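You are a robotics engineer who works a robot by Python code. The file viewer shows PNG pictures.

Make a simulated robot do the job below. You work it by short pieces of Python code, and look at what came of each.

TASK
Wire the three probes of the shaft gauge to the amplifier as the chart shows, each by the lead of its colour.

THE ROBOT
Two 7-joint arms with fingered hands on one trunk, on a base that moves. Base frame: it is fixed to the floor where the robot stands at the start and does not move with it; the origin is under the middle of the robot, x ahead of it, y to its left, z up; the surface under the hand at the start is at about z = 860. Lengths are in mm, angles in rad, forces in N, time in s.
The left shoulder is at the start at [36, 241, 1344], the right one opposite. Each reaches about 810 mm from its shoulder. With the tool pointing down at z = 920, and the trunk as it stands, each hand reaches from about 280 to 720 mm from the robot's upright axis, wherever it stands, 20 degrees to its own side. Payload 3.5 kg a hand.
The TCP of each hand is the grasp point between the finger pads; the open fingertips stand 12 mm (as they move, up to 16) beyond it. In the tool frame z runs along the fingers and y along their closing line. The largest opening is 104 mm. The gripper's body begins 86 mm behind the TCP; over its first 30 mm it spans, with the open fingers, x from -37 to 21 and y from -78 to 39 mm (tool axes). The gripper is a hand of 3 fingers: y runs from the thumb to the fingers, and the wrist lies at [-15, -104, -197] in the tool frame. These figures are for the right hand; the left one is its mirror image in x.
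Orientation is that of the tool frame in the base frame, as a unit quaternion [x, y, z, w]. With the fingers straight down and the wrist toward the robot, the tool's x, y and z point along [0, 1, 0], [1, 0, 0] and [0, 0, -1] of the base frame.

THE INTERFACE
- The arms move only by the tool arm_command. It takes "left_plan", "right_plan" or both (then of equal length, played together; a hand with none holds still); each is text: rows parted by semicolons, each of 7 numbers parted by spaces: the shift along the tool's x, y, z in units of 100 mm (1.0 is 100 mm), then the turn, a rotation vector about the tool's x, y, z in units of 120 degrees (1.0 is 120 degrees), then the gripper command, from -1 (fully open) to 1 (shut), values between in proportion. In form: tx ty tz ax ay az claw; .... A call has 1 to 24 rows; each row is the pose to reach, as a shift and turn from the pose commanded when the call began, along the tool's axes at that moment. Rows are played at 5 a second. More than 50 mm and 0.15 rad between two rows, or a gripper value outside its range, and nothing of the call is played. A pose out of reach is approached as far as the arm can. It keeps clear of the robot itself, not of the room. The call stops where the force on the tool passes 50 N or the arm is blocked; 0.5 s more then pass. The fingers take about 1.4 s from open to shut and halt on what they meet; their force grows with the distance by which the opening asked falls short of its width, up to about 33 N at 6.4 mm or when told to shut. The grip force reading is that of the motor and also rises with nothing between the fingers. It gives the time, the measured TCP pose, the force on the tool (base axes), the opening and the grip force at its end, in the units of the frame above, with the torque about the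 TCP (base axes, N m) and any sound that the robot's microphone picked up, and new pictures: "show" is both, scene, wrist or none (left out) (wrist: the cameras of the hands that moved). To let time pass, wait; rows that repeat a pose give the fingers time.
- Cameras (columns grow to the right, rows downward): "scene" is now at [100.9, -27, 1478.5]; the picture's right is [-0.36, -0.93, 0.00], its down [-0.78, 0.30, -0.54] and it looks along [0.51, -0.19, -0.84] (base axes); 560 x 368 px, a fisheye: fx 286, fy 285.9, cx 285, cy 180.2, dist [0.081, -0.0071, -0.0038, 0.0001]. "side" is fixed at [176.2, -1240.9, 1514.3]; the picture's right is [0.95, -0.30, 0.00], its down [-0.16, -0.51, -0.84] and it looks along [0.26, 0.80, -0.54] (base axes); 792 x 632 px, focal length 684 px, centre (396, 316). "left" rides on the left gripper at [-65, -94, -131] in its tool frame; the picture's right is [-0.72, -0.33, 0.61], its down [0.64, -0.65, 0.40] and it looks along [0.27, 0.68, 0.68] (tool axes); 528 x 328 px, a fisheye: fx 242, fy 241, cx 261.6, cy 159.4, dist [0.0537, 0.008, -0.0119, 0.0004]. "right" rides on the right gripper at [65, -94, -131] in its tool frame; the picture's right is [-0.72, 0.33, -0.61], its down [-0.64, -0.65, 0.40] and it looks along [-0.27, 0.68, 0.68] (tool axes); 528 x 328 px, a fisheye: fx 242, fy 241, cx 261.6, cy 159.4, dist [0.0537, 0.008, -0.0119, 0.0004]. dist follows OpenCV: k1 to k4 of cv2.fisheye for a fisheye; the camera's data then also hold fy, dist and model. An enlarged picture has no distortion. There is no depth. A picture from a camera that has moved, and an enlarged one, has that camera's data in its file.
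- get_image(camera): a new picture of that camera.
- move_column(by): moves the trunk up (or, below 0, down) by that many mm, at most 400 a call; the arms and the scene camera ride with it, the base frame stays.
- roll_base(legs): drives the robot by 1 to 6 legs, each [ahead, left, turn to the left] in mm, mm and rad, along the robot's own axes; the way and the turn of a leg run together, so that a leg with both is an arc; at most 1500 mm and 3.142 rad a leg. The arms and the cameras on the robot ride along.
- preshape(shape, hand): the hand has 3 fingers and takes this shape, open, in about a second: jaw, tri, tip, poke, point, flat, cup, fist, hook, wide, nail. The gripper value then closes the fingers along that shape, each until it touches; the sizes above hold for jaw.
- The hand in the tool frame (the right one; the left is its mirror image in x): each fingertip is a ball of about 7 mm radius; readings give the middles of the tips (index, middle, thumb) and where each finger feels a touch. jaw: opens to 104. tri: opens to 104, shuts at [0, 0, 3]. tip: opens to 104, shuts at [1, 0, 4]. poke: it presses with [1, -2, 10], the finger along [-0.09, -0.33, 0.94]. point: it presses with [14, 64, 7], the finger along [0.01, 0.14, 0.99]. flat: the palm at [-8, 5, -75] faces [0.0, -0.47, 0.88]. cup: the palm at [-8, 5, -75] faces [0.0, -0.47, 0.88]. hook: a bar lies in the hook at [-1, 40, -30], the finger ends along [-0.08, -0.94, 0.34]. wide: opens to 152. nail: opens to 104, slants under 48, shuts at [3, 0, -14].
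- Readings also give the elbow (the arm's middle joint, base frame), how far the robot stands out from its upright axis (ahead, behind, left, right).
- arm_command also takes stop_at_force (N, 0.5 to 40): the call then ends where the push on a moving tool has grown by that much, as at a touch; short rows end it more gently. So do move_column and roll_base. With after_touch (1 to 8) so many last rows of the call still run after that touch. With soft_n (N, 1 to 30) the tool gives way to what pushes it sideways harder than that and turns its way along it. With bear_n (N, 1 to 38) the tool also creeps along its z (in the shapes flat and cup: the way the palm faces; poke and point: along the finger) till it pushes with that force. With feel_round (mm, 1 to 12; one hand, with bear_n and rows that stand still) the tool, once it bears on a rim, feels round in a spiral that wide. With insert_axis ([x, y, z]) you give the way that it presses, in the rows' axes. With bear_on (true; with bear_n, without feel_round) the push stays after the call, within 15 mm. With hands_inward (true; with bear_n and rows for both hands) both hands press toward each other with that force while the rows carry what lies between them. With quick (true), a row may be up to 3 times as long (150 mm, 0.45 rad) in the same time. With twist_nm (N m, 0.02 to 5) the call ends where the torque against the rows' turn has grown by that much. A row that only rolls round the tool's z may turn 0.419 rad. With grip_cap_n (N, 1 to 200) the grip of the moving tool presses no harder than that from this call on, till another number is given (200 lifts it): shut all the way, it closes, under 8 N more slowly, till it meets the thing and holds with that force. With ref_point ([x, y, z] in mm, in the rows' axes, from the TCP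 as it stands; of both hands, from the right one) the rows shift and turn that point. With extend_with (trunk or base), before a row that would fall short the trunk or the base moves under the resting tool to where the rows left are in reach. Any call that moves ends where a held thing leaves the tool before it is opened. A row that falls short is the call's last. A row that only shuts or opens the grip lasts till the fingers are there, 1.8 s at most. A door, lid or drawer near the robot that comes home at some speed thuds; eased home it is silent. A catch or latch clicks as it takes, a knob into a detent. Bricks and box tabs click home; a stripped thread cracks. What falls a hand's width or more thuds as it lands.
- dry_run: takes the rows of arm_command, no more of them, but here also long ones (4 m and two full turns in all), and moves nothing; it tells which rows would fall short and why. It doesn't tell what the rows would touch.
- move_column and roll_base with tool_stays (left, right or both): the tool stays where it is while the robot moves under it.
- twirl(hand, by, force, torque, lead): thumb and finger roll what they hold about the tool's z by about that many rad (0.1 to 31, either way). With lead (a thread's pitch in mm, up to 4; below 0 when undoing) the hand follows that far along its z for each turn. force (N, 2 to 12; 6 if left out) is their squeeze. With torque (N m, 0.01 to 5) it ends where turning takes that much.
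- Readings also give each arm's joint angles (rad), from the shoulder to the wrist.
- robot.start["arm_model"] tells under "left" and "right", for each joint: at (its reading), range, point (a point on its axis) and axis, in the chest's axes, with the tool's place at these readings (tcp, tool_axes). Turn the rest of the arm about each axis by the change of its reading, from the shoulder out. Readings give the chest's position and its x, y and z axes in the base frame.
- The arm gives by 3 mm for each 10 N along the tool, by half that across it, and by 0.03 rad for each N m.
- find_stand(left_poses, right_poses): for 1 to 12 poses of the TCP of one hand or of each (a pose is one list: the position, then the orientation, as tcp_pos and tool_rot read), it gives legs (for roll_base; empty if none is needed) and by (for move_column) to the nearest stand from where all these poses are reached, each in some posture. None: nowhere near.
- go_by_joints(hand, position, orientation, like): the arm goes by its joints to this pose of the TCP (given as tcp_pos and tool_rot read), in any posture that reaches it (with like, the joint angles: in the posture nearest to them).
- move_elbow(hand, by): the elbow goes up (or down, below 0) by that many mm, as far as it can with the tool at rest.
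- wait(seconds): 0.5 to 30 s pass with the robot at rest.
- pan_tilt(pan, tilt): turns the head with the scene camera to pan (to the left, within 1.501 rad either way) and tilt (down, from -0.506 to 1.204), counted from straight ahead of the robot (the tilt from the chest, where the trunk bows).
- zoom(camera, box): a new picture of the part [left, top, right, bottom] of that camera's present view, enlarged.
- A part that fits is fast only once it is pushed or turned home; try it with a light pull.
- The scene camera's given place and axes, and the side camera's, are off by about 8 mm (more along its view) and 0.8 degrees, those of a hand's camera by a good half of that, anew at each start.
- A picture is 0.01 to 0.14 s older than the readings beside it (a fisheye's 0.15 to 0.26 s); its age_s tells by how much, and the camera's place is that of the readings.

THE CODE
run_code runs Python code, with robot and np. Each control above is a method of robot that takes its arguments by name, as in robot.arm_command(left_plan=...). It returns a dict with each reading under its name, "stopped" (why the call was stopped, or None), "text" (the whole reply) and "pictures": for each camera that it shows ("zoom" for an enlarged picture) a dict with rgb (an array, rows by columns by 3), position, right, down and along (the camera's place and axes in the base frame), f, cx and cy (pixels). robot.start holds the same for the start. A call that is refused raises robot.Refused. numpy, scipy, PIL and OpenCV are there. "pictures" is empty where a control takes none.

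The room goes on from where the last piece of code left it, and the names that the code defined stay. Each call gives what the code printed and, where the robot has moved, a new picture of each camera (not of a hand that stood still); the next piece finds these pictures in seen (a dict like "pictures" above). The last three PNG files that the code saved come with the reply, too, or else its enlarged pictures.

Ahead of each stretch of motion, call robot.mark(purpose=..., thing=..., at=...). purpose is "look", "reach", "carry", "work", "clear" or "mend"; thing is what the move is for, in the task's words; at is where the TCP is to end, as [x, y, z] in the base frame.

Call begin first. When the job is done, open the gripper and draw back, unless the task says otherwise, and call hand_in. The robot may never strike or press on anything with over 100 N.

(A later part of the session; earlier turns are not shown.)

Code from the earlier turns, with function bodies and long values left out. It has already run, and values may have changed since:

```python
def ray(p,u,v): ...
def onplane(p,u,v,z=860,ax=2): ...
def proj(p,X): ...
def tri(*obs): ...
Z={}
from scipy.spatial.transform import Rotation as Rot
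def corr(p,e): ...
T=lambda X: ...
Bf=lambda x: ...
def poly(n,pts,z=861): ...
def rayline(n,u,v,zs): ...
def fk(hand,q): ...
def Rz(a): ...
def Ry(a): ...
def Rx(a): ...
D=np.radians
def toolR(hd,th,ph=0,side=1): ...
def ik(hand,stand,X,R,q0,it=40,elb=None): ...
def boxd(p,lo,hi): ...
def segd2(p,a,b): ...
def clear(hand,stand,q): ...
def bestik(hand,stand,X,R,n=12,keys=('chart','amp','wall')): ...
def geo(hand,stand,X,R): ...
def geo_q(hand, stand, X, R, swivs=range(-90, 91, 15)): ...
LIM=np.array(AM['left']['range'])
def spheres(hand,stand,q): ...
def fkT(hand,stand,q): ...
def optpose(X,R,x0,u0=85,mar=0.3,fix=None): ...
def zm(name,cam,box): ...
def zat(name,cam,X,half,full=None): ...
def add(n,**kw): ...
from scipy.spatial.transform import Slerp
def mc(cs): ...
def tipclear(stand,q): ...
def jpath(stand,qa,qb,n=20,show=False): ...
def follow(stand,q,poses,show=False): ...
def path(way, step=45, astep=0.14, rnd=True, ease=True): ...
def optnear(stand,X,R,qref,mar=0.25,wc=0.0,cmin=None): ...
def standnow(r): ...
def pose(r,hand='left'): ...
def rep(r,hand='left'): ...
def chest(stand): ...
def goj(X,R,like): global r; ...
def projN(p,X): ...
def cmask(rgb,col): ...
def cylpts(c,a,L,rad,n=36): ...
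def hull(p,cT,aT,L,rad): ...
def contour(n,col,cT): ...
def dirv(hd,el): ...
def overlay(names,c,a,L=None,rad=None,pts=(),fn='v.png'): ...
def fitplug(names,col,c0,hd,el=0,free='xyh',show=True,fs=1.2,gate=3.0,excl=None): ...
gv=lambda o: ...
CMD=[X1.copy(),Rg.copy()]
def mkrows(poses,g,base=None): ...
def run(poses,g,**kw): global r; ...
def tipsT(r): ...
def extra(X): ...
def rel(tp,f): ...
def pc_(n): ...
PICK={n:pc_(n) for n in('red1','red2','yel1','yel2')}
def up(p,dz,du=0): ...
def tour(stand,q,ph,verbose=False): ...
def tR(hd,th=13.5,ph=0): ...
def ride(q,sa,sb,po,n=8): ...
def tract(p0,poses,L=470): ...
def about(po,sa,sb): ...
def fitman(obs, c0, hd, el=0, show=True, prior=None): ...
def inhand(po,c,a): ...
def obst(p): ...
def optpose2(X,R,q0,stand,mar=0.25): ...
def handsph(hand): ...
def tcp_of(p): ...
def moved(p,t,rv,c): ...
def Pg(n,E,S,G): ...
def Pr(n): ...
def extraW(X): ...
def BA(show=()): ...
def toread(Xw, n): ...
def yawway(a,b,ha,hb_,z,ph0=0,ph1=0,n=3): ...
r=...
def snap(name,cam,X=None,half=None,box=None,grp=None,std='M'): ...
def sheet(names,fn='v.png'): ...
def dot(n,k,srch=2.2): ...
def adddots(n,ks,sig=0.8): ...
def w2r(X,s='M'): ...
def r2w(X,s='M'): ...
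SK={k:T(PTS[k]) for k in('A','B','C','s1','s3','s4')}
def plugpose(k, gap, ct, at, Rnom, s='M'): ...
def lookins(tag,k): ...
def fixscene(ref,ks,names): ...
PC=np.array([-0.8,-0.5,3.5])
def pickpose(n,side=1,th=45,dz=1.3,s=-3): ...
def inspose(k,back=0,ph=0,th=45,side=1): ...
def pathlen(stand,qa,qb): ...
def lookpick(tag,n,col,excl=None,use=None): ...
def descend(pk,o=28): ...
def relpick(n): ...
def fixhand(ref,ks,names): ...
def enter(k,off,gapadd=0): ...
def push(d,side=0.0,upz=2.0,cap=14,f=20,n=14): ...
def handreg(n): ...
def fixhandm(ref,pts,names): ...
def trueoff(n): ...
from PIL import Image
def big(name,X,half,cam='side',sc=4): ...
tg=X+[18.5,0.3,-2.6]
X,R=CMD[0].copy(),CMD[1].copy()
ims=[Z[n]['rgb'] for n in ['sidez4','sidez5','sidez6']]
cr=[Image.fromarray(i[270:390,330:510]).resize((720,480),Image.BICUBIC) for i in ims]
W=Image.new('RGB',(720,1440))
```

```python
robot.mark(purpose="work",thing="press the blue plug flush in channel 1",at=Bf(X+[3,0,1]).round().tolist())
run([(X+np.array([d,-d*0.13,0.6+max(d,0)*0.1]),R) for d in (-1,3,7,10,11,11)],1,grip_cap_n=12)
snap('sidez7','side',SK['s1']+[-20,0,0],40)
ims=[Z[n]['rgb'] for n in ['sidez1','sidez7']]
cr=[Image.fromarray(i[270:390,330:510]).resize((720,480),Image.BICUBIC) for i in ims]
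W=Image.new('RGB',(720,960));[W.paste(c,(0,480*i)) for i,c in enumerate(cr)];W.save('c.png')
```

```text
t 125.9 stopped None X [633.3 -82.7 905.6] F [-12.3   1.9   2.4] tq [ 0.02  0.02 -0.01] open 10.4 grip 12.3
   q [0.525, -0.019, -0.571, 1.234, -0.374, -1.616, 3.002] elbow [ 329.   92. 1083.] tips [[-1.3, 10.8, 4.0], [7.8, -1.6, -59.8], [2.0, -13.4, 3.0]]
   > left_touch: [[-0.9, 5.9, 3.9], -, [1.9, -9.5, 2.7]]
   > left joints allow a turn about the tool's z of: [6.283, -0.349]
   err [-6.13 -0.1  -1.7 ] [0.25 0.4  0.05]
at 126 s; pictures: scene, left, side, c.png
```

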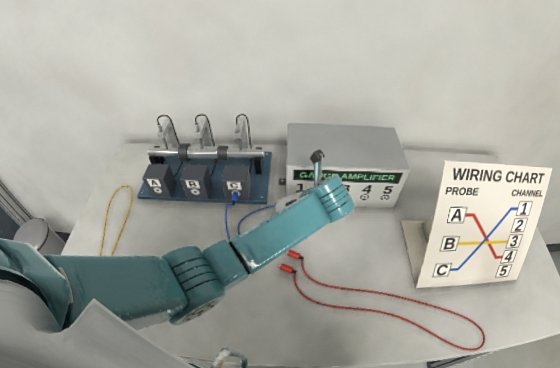

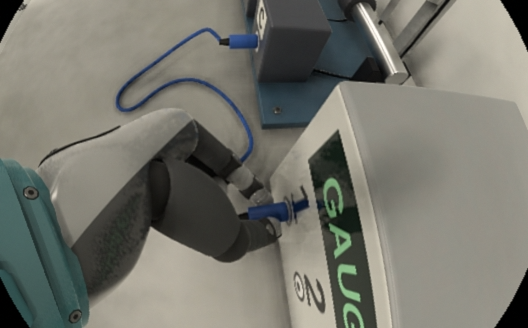

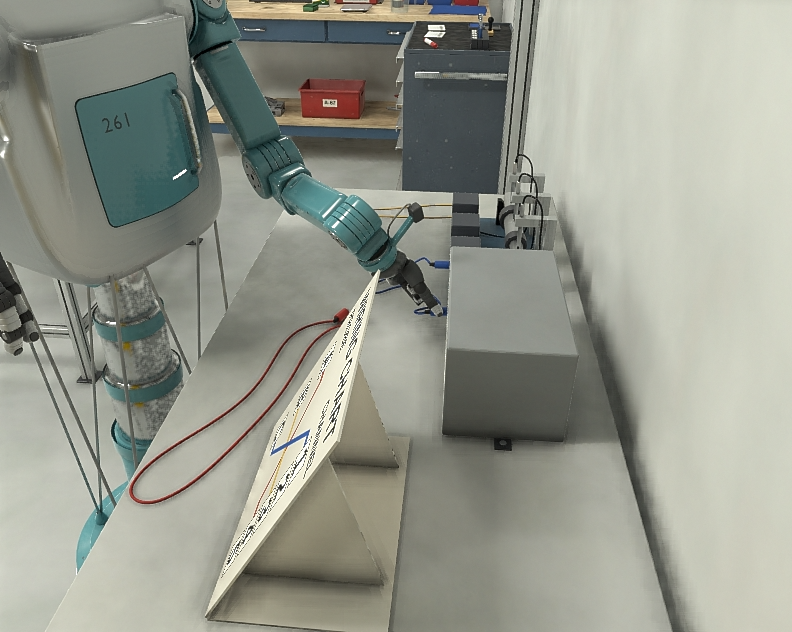

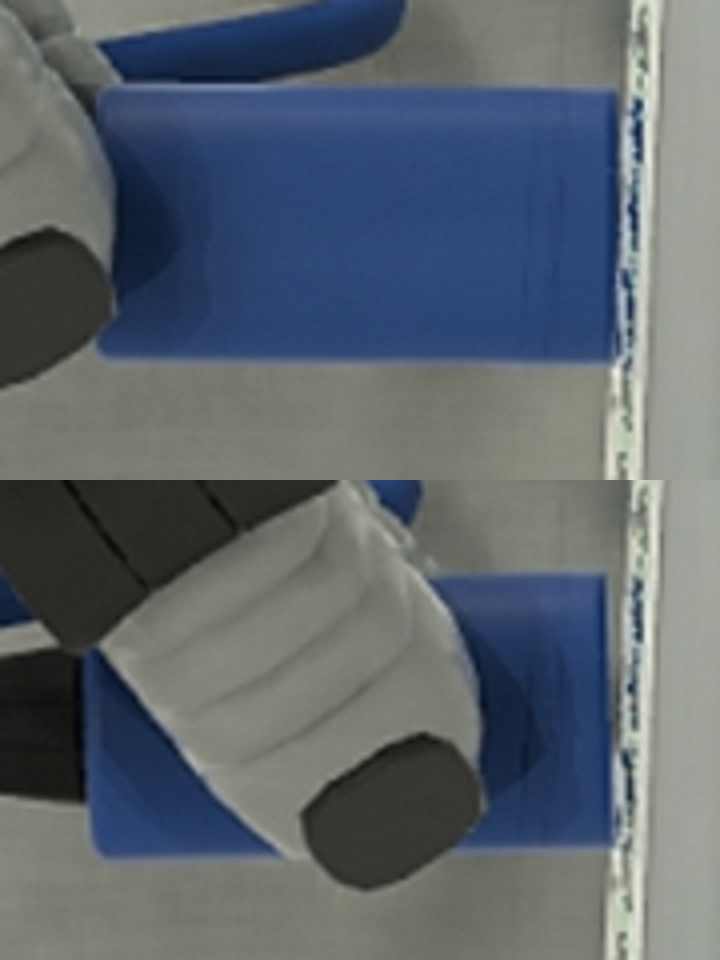

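```python
print(PICK,PC)
st=standnow(r);print(st)
for n in ('red1','red2'):
    snap('m_'+n,'scene',PICK[n][0],26)
snap('side_red','side',(PICK['red1'][0]+PICK['red2'][0])/2,30)
sheet(['m_red1','m_red2','side_red'],'v.png')
```

```text
{'red1': (array([498.63, -71.1 , 868.  ]), np.float64(1.1458305622977767)), 'red2': (array([462.41, -54.89, 868.  ]), np.float64(1.1427078729011706)), 'yel1': (array([347.59, 461.29, 868.13]), np.float64(3.212435126427023)), 'yel2': (array([348.76, 422.19, 868.17]), np.float64(3.2034659555610894)), 'blu2': (array([ 552.4, -166. ,  868. ]), np.float64(-1.8448130193580063))} [-0.8 -0.5  3.5]
(np.float64(61.98322523718011), np.float64(-40.87370535193744), np.float64(-0.38105109802031045), -5.5)
at 126 s; pictures: v.png
```

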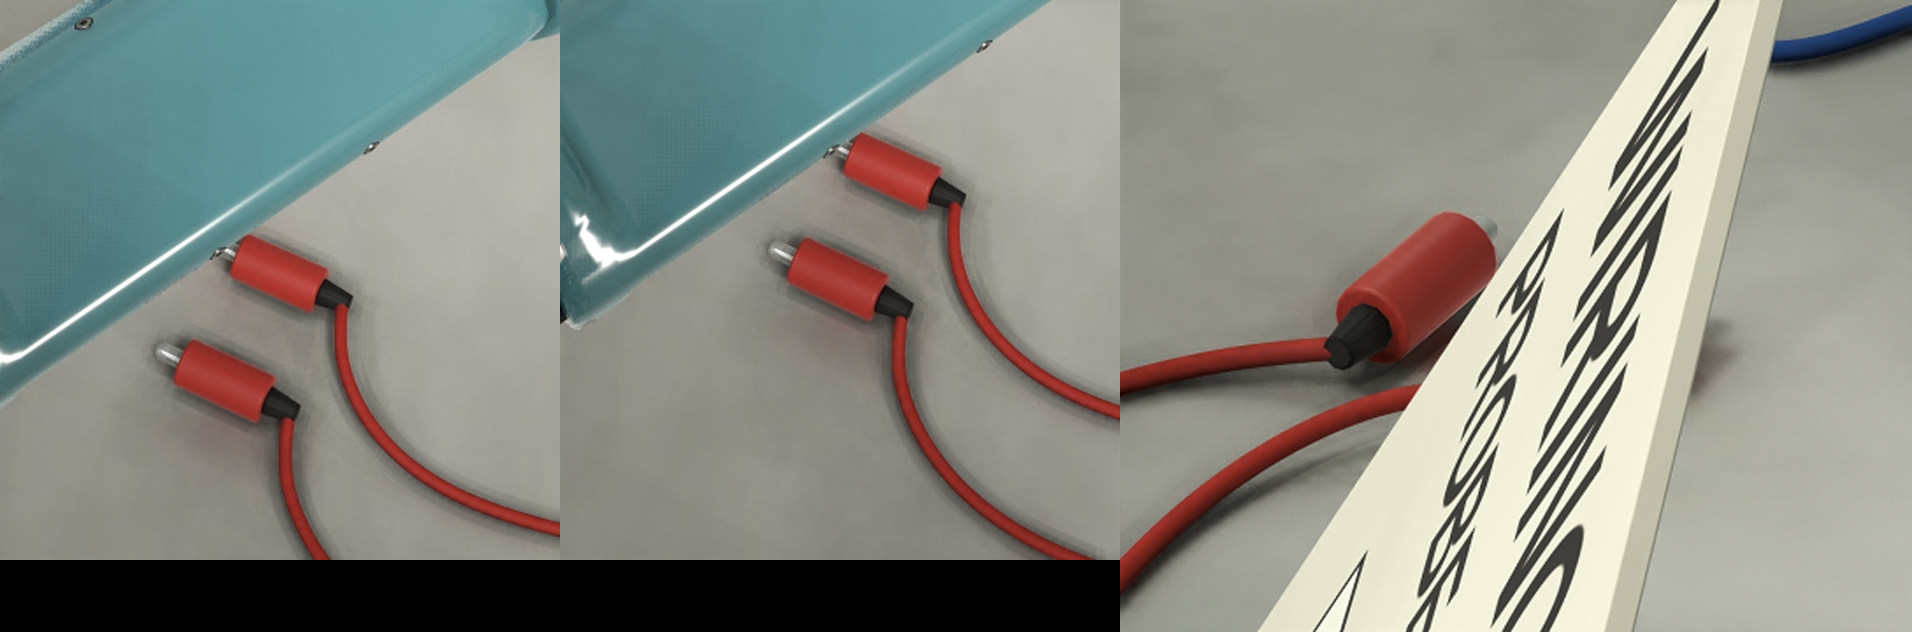

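```python
for n in ('red1','red2'):
    f=fitplug(['m_'+n],'red',PICK[n][0],PICK[n][1],show=False)
q0=np.array(r['left_joint angles']);Xm,Rm=pose(r)
pk=pickpose('red1')
way=[(Xm,Rm),(Xm+[-30,0,45],Rm),((Xm+pk[0])/2+[-20,0,70],Slerp([0,1],Rot.from_matrix([Rm,pk[1]]))(0.5).as_matrix()),up(pk,32)]
pp=path(way,40,0.14);print(len(pp))
q1,c,m=follow(st,q0,pp,show=True);print(c,m)
q2,c,m=follow(st,q1,[pk],show=True)
ip=inspose('s4',25)
pp2=path([pk,up(pk,50),up(ip,15),ip],40,0.14)
q3,c,m=follow(st,q2,pp2+[inspose('s4',-5)],show=True);print(c,m)
print(LIM)
```

```text
fit [498.39, -72.91, 868.0] hd,el [65.6  0. ] L,r [28.0, 7.5] med 0.43 233
fit [462.23, -56.65, 868.0] hd,el [65.5  0. ] L,r [28.0, 7.5] med 0.27 238
22
True [622. -83. 922.] [ 0.5  -0.03 -0.56  1.32 -0.39 -1.68  2.97] 181 27 [ 319.   91. 1080.]
True [600. -82. 948.] [ 0.47 -0.02 -0.59  1.48 -0.41 -1.81  2.92] 190 49 [ 311.   97. 1074.]
True [595. -82. 950.] [ 0.48  0.01 -0.63  1.49 -0.4  -1.85  2.81] 189 55 [ 317.  100. 1076.]
True [590. -82. 952.] [ 0.5   0.03 -0.67  1.5  -0.38 -1.89  2.7 ] 189 59 [ 322.  104. 1078.]
True [585. -81. 953.] [ 0.52  0.05 -0.72  1.51 -0.37 -1.92  2.6 ] 188 60 [ 328.  108. 1080.]
True [579. -81. 954.] [ 0.53  0.07 -0.77  1.52 -0.35 -1.95  2.49] 177 61 [ 333.  111. 1082.]
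True [573. -80. 955.] [ 0.54  0.08 -0.8   1.53 -0.36 -1.98  2.37] 167 62 [ 335.  113. 1083.]
True [567. -80. 956.] [ 0.51  0.05 -0.77  1.54 -0.44 -1.97  2.19] 157 64 [ 325.  108. 1079.]
True [561. -79. 956.] [ 0.5   0.04 -0.77  1.55 -0.49 -1.98  2.04] 149 65 [ 321.  107. 1077.]
True [555. -79. 956.] [ 0.49  0.04 -0.78  1.56 -0.53 -1.97  1.9 ] 143 67 [ 318.  106. 1075.]
True [550. -78. 955.] [ 0.49  0.04 -0.81  1.57 -0.54 -1.98  1.78] 138 69 [ 318.  108. 1075.]
True [544. -78. 953.] [ 0.49  0.05 -0.85  1.57 -0.54 -1.98  1.67] 135 71 [ 319.  110. 1075.]
True [539. -77. 950.] [ 0.5   0.07 -0.89  1.57 -0.53 -1.98  1.57] 133 73 [ 323.  113. 1076.]
True [534. -77. 946.] [ 0.52  0.09 -0.94  1.57 -0.51 -1.97  1.47] 134 76 [ 327.  116. 1078.]
True [529. -77. 940.] [ 0.53  0.1  -0.99  1.56 -0.49 -1.96  1.38] 136 80 [ 330.  119. 1079.]
True [524. -76. 935.] [ 0.54  0.12 -1.04  1.56 -0.47 -1.95  1.29] 140 84 [ 333.  121. 1080.]
True [519. -76. 929.] [ 0.55  0.13 -1.09  1.55 -0.45 -1.94  1.2 ] 146 88 [ 335.  123. 1081.]
True [514. -75. 924.] [ 0.56  0.14 -1.14  1.55 -0.43 -1.92  1.1 ] 154 93 [ 338.  125. 1082.]
True [509. -75. 918.] [ 0.57  0.15 -1.19  1.54 -0.41 -1.91  1.01] 163 99 [ 340.  127. 1084.]
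True [504. -74. 913.] [ 0.58  0.16 -1.23  1.54 -0.39 -1.89  0.92] 173 106 [ 343.  129. 1085.]
True [499. -74. 907.] [ 0.59  0.17 -1.28  1.54 -0.37 -1.87  0.83] 185 113 [ 345.  130. 1086.]
True [497. -73. 904.] [ 0.6   0.17 -1.3   1.54 -0.35 -1.86  0.78] 191 116 [ 346.  130. 1086.]
{'chart': 133, 'amp': 27, 'wall': 274, 'gauge': 90, 'table': 153} 0.03
True [497. -73. 872.] [ 0.57  0.14 -1.32  1.42 -0.37 -1.77  0.84] 184 116 [ 337.  126. 1082.]
True [497. -73. 891.] [ 0.59  0.16 -1.31  1.49 -0.36 -1.83  0.81] 188 116 [ 342.  129. 1084.]
True [506. -88. 918.] [ 0.63  0.13 -1.29  1.5  -0.34 -1.87  0.76] 177 107 [ 351.  116. 1093.]
True [ 513. -100.  921.] [ 0.65  0.17 -1.32  1.55 -0.32 -1.78  0.7 ] 184 105 [ 358.  124. 1096.]
True [ 523. -116.  922.] [ 0.68  0.19 -1.35  1.57 -0.3  -1.68  0.64] 173 100 [ 366.  129. 1101.]
True [ 534. -134.  923.] [ 0.71  0.21 -1.37  1.56 -0.27 -1.57  0.59] 159 94 [ 374.  132. 1107.]
True [ 546. -155.  923.] [ 0.75  0.22 -1.39  1.54 -0.24 -1.43  0.53] 145 87 [ 383.  132. 1114.]
True [ 559. -175.  923.] [ 0.79  0.23 -1.4   1.51 -0.2  -1.29  0.47] 132 80 [ 391.  132. 1122.]
True [ 571. -195.  924.] [ 0.83  0.24 -1.42  1.46 -0.15 -1.14  0.41] 120 73 [ 400.  131. 1131.]
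True [ 582. -213.  924.] [ 0.87  0.25 -1.44  1.42 -0.09 -0.98  0.33] 111 68 [ 408.  131. 1140.]
True [ 590. -227.  923.] [ 0.92  0.26 -1.47  1.37 -0.02 -0.82  0.25] 106 64 [ 416.  131. 1149.]
True [ 600. -244.  922.] [ 0.96  0.24 -1.5   1.28  0.05 -0.68  0.18] 99 53 [ 422.  122. 1159.]
True [ 605. -251.  909.] [ 0.95  0.2  -1.5   1.18  0.03 -0.63  0.19] 98 49 [ 416.  110. 1155.]
True [ 635. -251.  909.] [ 0.99  0.17 -1.51  1.05  0.11 -0.53  0.15] 114 19 [ 421.   99. 1165.]
{'chart': 98, 'amp': 19, 'wall': 266, 'gauge': 187, 'table': 140} 0.14
[[-1.15  2.97]
 [-0.4   2.57]
 [-2.57  2.57]
 [ 0.03  2.51]
 [-2.86  2.86]
 [-2.01  2.01]
 [-3.    3.  ]]
at 126 s; pictures: none, as the robot has not moved
```

```python
Xe=np.array([631.0,-81.8,906.3]);R=CMD[1].copy()
robot.mark(purpose="clear",thing="blue plug in channel 1",at=Bf(Xe+[-30,0,40]).round().tolist())
run([(Xe+[2,0,0],R),(Xe,R)],1,grip_cap_n=9)
run([(Xe,R)],gv(27))
snap('sidez8','side',SK['s1']+[-20,0,0],40)
ims=[Z[n]['rgb'] for n in ['sidez7','sidez8']]
cr=[Image.fromarray(i[270:390,330:510]).resize((720,480),Image.BICUBIC) for i in ims]
W=Image.new('RGB',(720,960));[W.paste(c,(0,480*i)) for i,c in enumerate(cr)];W.save('c.png')
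pk=pickpose('red1')
way=[(Xe,R),(Xe+[-32,0,36],R),((Xe+pk[0])/2+[-15,0,52],Slerp([0,1],Rot.from_matrix([R,pk[1]]))(0.5).as_matrix()),up(pk,32)]
pp=path(way,40,0.14);print(len(pp))
print(robot.dry_run(left_plan=mkrows(pp,gv(26)))['text'])
```

```text
t 126.8 stopped None X [630.4 -82.3 906.7] F [-0.2  1.   2.6] tq [ 0.05 -0.01 -0.04] open 9.4 grip 9.0
   q [0.51, -0.017, -0.574, 1.255, -0.384, -1.618, 3.005] elbow [ 326.   91. 1079.] tips [[-0.8, 9.8, 4.0], [7.8, -1.6, -59.8], [0.3, -15.0, 2.3]]
   > left_touch: [[0.7, 4.9, 4.2], -, [0.2, -10.3, 4.1]]
   > left joints allow a turn about the tool's z of: [6.283, -0.349]
   err [-0.63 -0.55  0.4 ] [ 0.18 -0.07 -0.04]
t 128.3 stopped None X [629.9 -82.1 905.3] F [-0.3 -0.1 -0.6] tq [ 0.04 -0.01 -0.01] open 25.2 grip 0.1
   q [0.511, -0.019, -0.574, 1.253, -0.384, -1.618, 3.007] elbow [ 323.   92. 1081.] tips [[-0.7, 20.5, 3.8], [9.1, -2.9, -50.5], [-0.3, -20.6, 3.4]]
   > left_mean force: [-0.03, 0.44, 0.87]
   > left joints allow a turn about the tool's z of: [6.283, -0.349]
   err [-1.06 -0.3  -1.  ] [ 0.14 -0.06  0.07]
22
every row is in reach
left fingertips at the last pose, as now bent (base frame): [[445.0, -273.0, 902.0], [405.0, -277.0, 946.0], [416.0, -243.0, 902.0]]
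at 128 s; pictures: scene, left, side, c.png
```

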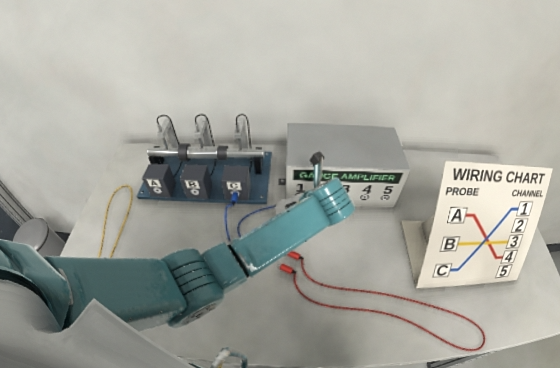

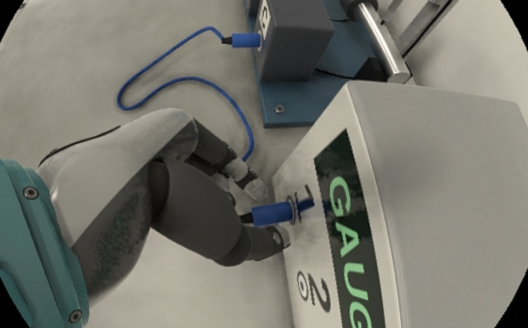

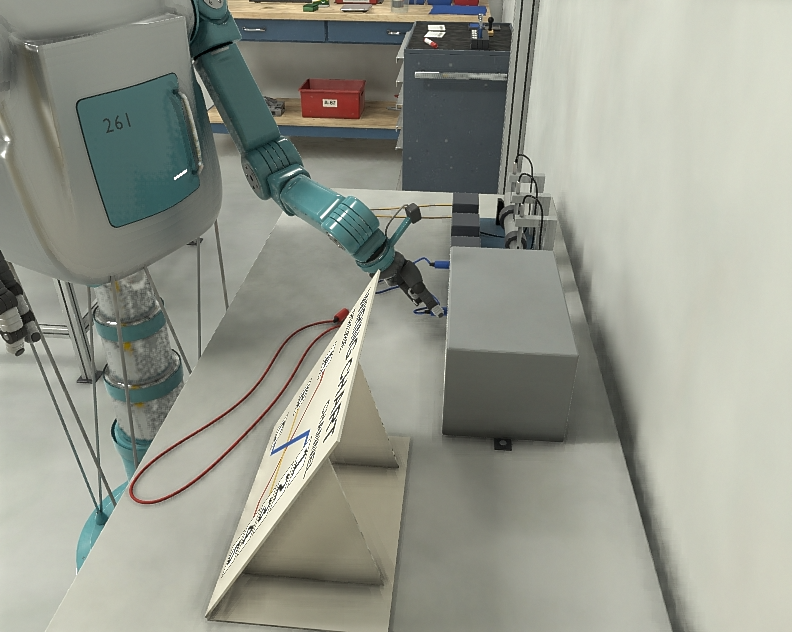

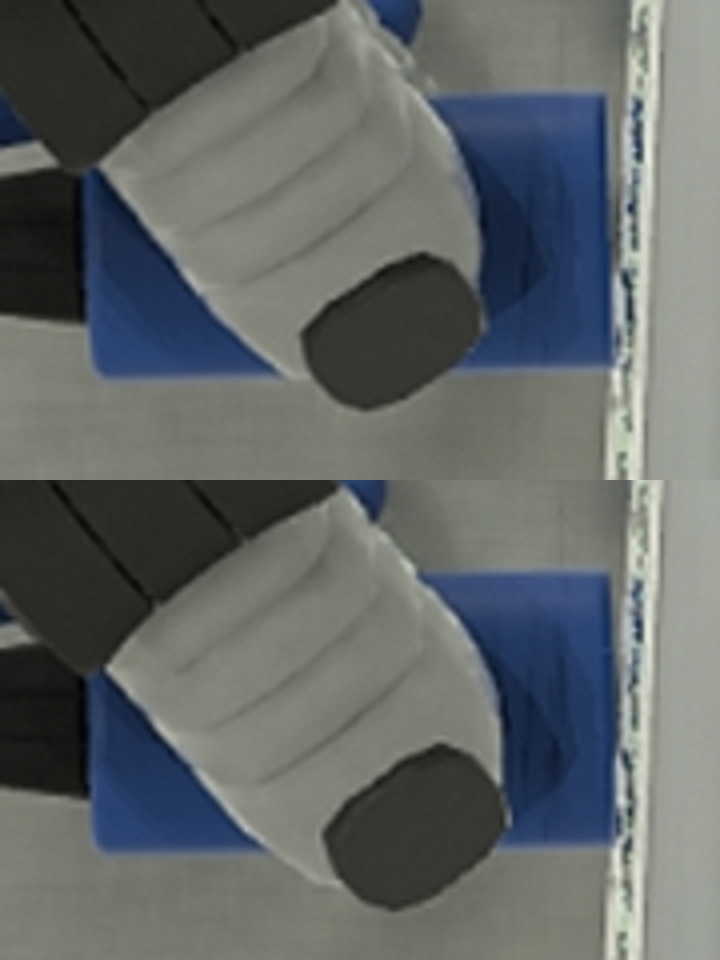

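```python
CMD[:]=[Xe.copy(),R.copy()]
way=[(Xe,R),(Xe+[-30,10,38],R),((Xe+pk[0])/2+[-15,3,54],Slerp([0,1],Rot.from_matrix([R,pk[1]]))(0.5).as_matrix()),up(pk,32)]
pp=path(way,40,0.14);print(len(pp))
robot.mark(purpose="reach",thing="red lead's first plug",at=Bf(pk[0]).round().tolist())
run(pp,gv(26))
f=lookpick('r1a','red1','red');relpick('red1')
```

```text
22
t 133.2 stopped None X [495.3 -73.8 902.3] F [-0.6  0.1  0.6] tq [ 0.05  0.02 -0.03] open 25.3 grip 0.1
   q [0.744, 0.194, -1.501, 1.543, -0.157, -1.908, 0.949] elbow [ 379.  124. 1111.] tips [[-0.3, 20.0, 4.4], [8.7, -4.2, -47.5], [-0.3, -20.6, 3.4]]
   > left joints allow a turn about the tool's z of: [2.443, -0.698]
   err [-1.62 -0.35 -2.04] [ 0.12 -0.09 -0.34]
fit [500.23, -71.63, 868.0] hd,el [65.3  0. ] L,r [28.0, 7.5] med 0.33 310
tips rel. plug (s from rear, lateral, up) [[10.9, -19.2, 31.0], [10.5, 21.4, 31.7]]
at 133 s; pictures: scene, left, side, v.png
```

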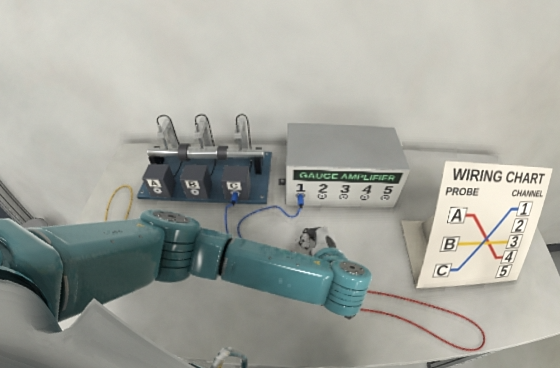

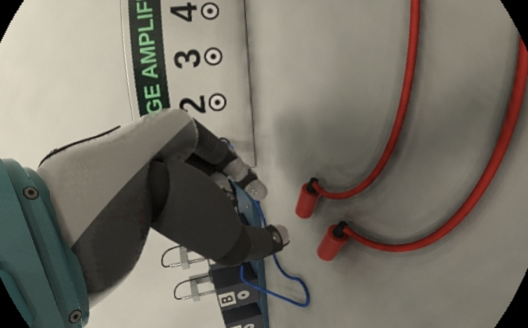

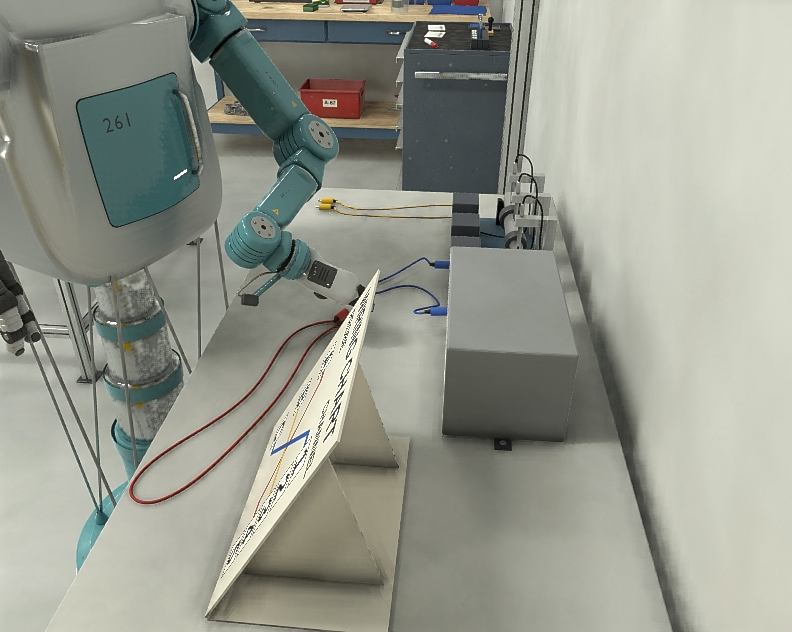

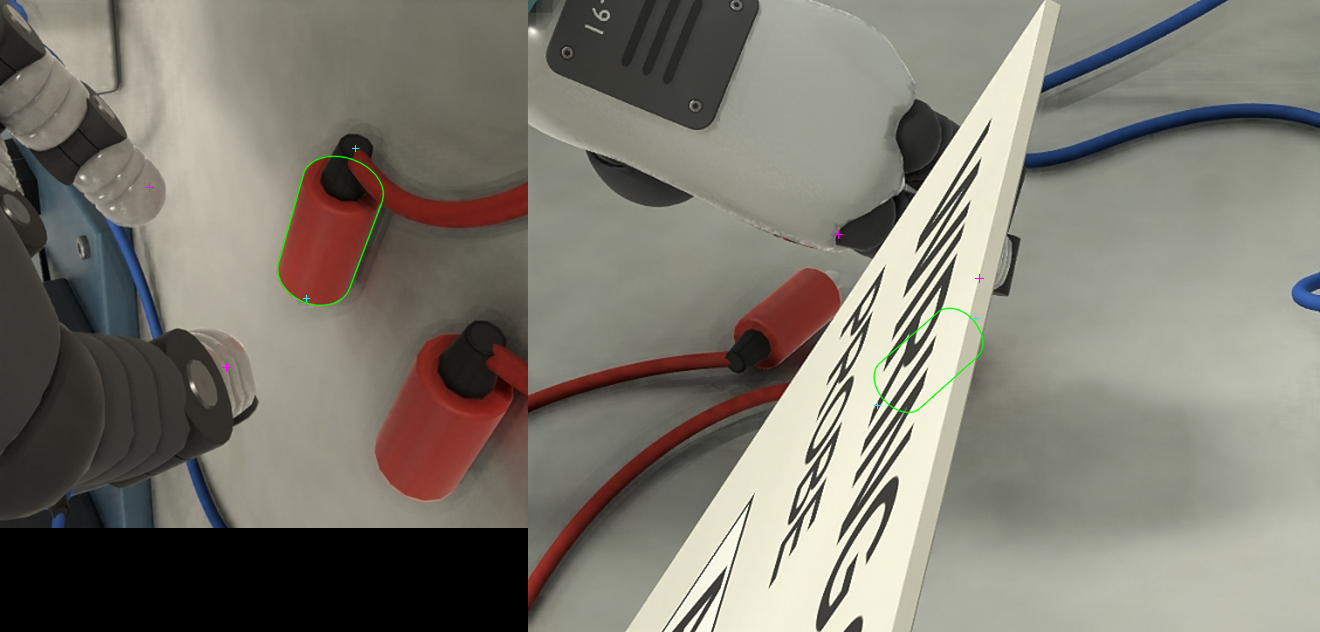

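```python
PICK['red1']=(np.array([499.3,-71.7,868.]),D(65.5))
pk=pickpose('red1');pk=(pk[0]+[1.4,0.2,1.0],pk[1])
descend(pk,26);relpick('red1')
f=lookpick('r1b','red1','red')
```

```text
t 136.8 stopped stopped in row 14 (left hand): the force on the tool changed by as much as was asked; the commanded pose now lies on the row's line, as far along as the tool got X [498.9 -73.9 871.2] F [-0.9 -0.   1. ] tq [0.01 0.   0.02] open 27.1 grip 0.1
   q [0.703, 0.166, -1.511, 1.415, -0.183, -1.812, 0.991] elbow [ 365.  119. 1101.] tips [[-0.3, 20.0, 4.4], [8.7, -4.2, -47.5], [-0.3, -20.6, 3.4]]
   > left_touch: [-, -, [-3.1, -24.2, 11.4]]
   > left joints allow a turn about the tool's z of: [2.269, -0.873]
   > stopped in row 14 (left hand): the force on the tool changed by as much as was asked; the commanded pose now lies on the row's line, as far along as the tool got
   err [-0.06 -0.06  1.86] [-0.06 -0.03  0.08]
pinch centre (world) [499.39 -74.29 868.16] tips z [867.89 910.96 868.56]
tips rel. plug (s from rear, lateral, up) [[12.7, -21.7, -0.1], [12.0, 18.9, 0.6]]
fit [498.39, -72.61, 868.0] hd,el [65.7  0. ] L,r [28.0, 7.5] med 0.53 302
at 137 s; pictures: scene, left, side, v.png
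```

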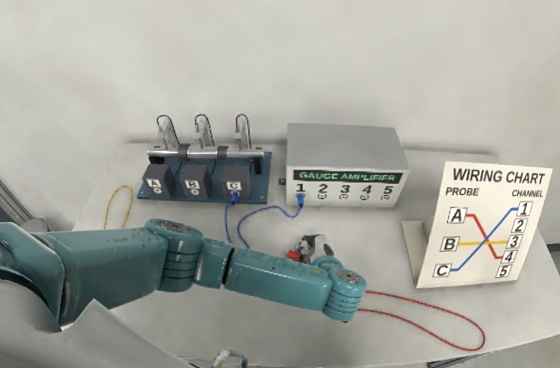

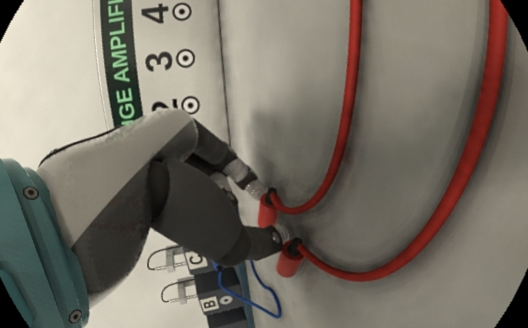

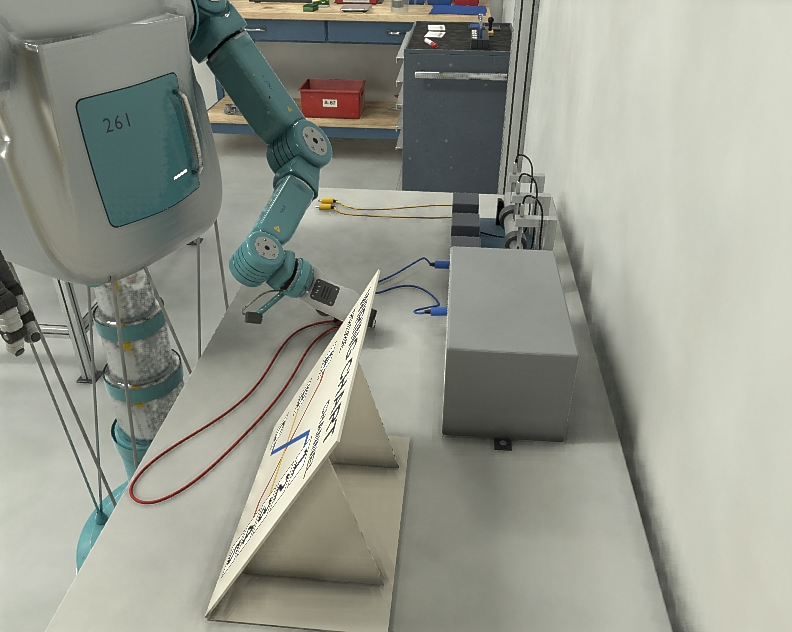

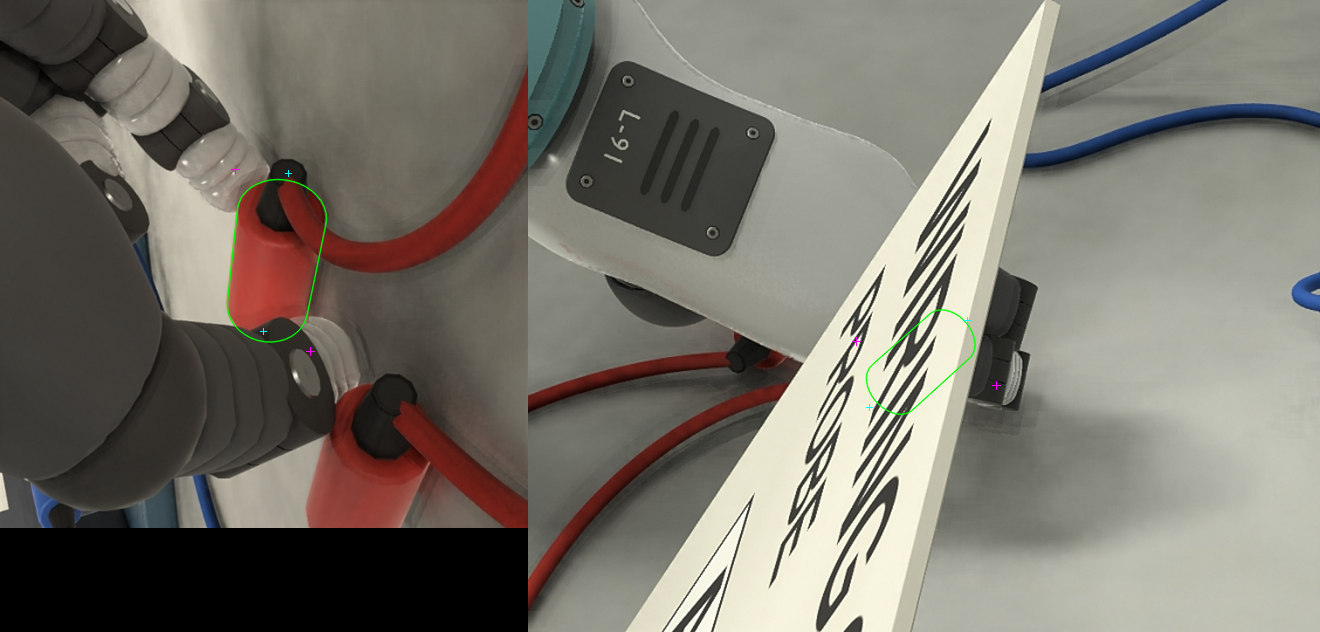

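```python
X,R=CMD[0].copy(),CMD[1].copy()
run([(X,R)],1,grip_cap_n=7)
relpick('red1')
f=lookpick('r1c','red1','red')
snap('m_r1c','scene',PICK['red1'][0],26)
overlay(['m_r1c','lr1c_p'],f[:3],dirv(f[3],0),fn='v2.png')
ct,at=inhand(pose(r),w2r(f[:3]),dirv(f[3],0))
```

```text
t 138.1 stopped None X [499.  -73.9 871.2] F [ 0.5 -0.2  0.5] tq [-0.03 -0.01  0.03] open 13.2 grip 3.6
   q [0.703, 0.166, -1.511, 1.415, -0.183, -1.812, 0.991] elbow [ 365.  119. 1101.] tips [[-0.8, 13.5, 4.5], [8.5, -2.9, -47.8], [0.5, -12.6, 3.8]]
   > left_mean force: [-0.13, 0.05, 0.52]
   > left_touch: [[-1.6, 7.7, 4.9], -, [0.4, -6.5, 3.8]]
   > left joints allow a turn about the tool's z of: [2.269, -0.873]
   err [0.09 0.04 0.  ] [0. 0. 0.]
tips rel. plug (s from rear, lateral, up) [[12.5, -15.2, -0.5], [12.9, 10.9, 0.9]]
fit [498.44, -72.57, 868.0] hd,el [67.2  0. ] L,r [28.0, 7.5] med 0.58 219
  in hand [-0.13 -2.15  4.39] pitch 45.0 yaw -1.6
at 138 s; pictures: scene, left, side, v.png, v2.png
```

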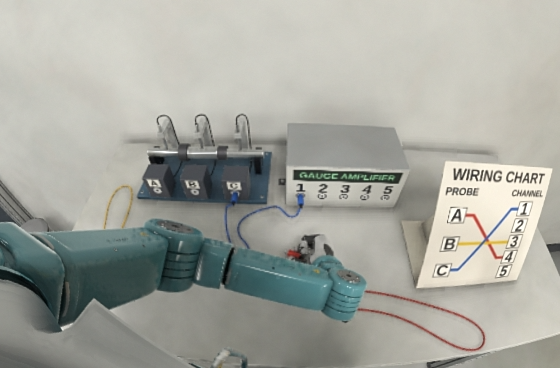

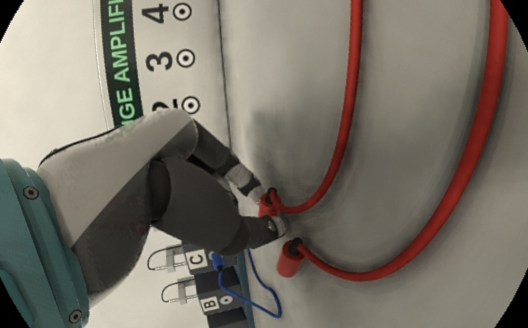

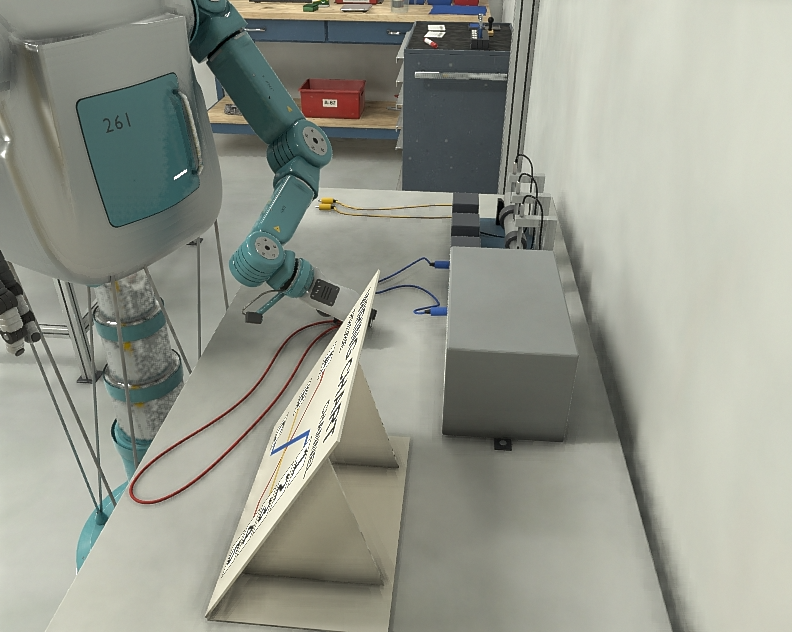

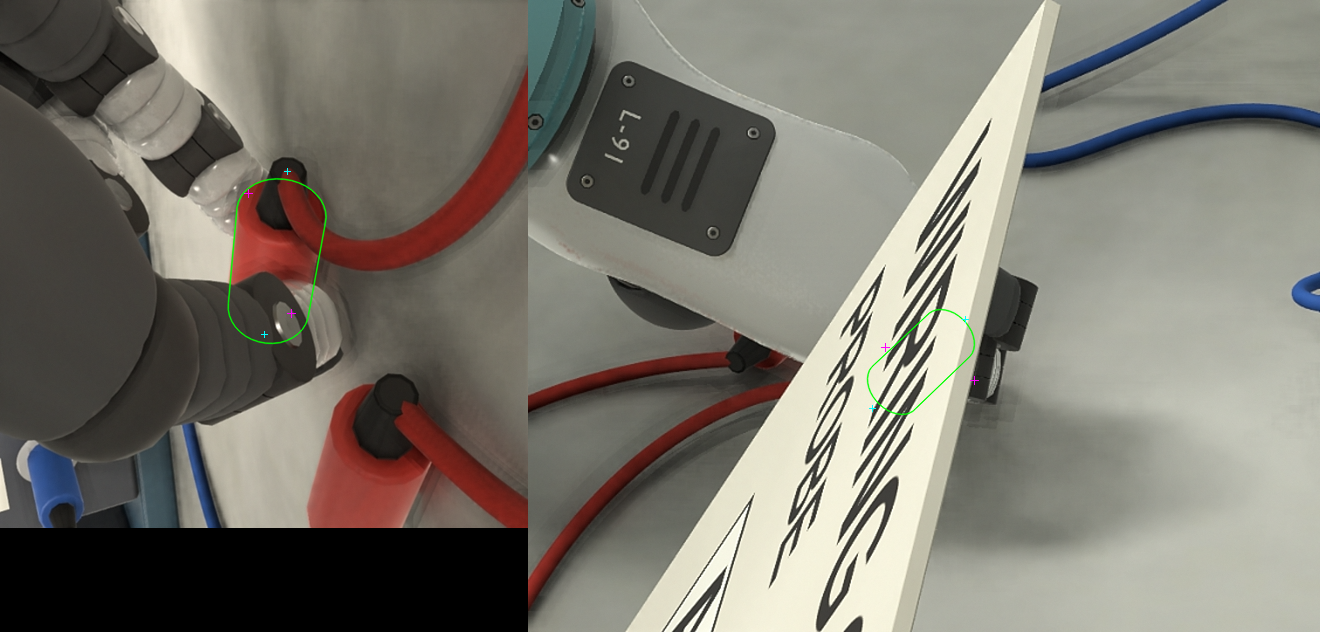

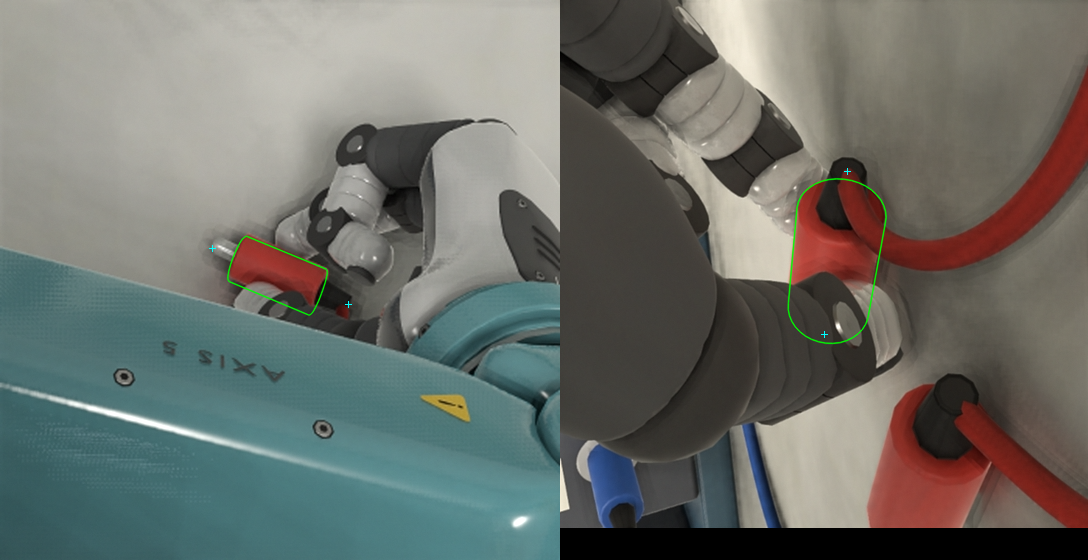

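```python
ct=np.array([-0.1,-1.3,4.4]);at=np.array([np.cos(D(45)),0,np.sin(D(45))])
X,R=CMD[0].copy(),CMD[1].copy()
tg=plugpose('s4',13,ct,at,toolR(0,D(45),0,1))
way=[(X,R),(X+[3,-6,45],R),(tg[0]+[-28,12,14],tg[1]),tg]
pp=[(X,R),(X+[0,0,3],R)]+path([(X+[0,0,3],R)]+way[1:],32,0.12);print(len(pp))
print(follow(standnow(r),np.array(r['left_joint angles']),pp))
robot.mark(purpose="carry",thing="red lead's first plug to channel 4",at=Bf(tg[0]).round().tolist())
run(pp+[pp[-1]],1,grip_cap_n=7)
lookins('r1d','s4')
```

```text
16
(array([ 1.07,  0.18, -1.7 ,  1.15,  0.04, -0.6 ,  0.4 ]), {'chart': 98, 'amp': 43, 'wall': 290, 'gauge': 186, 'table': 120}, np.float64(0.13))
t 142.0 stopped None X [ 609.8 -252.1  905.6] F [ 0.1 -0.5  0.2] tq [-0.01 -0.02  0.01] open 12.9 grip 3.0
   q [1.056, 0.183, -1.688, 1.152, 0.047, -0.609, 0.379] elbow [ 432.   98. 1180.] tips [[-1.2, 12.2, 3.2], [9.2, -2.9, -55.2], [0.8, -14.2, 2.9]]
   > left_touch: [[-1.0, 6.4, 3.3], -, [0.0, -8.2, 3.9]]
   > left joints allow a turn about the tool's z of: [0.524, -1.222]
   err [-0.39 -0.47 -2.8 ] [0.3  0.35 0.23]
at 142 s; pictures: scene, left, side, v.png, v2.png
```

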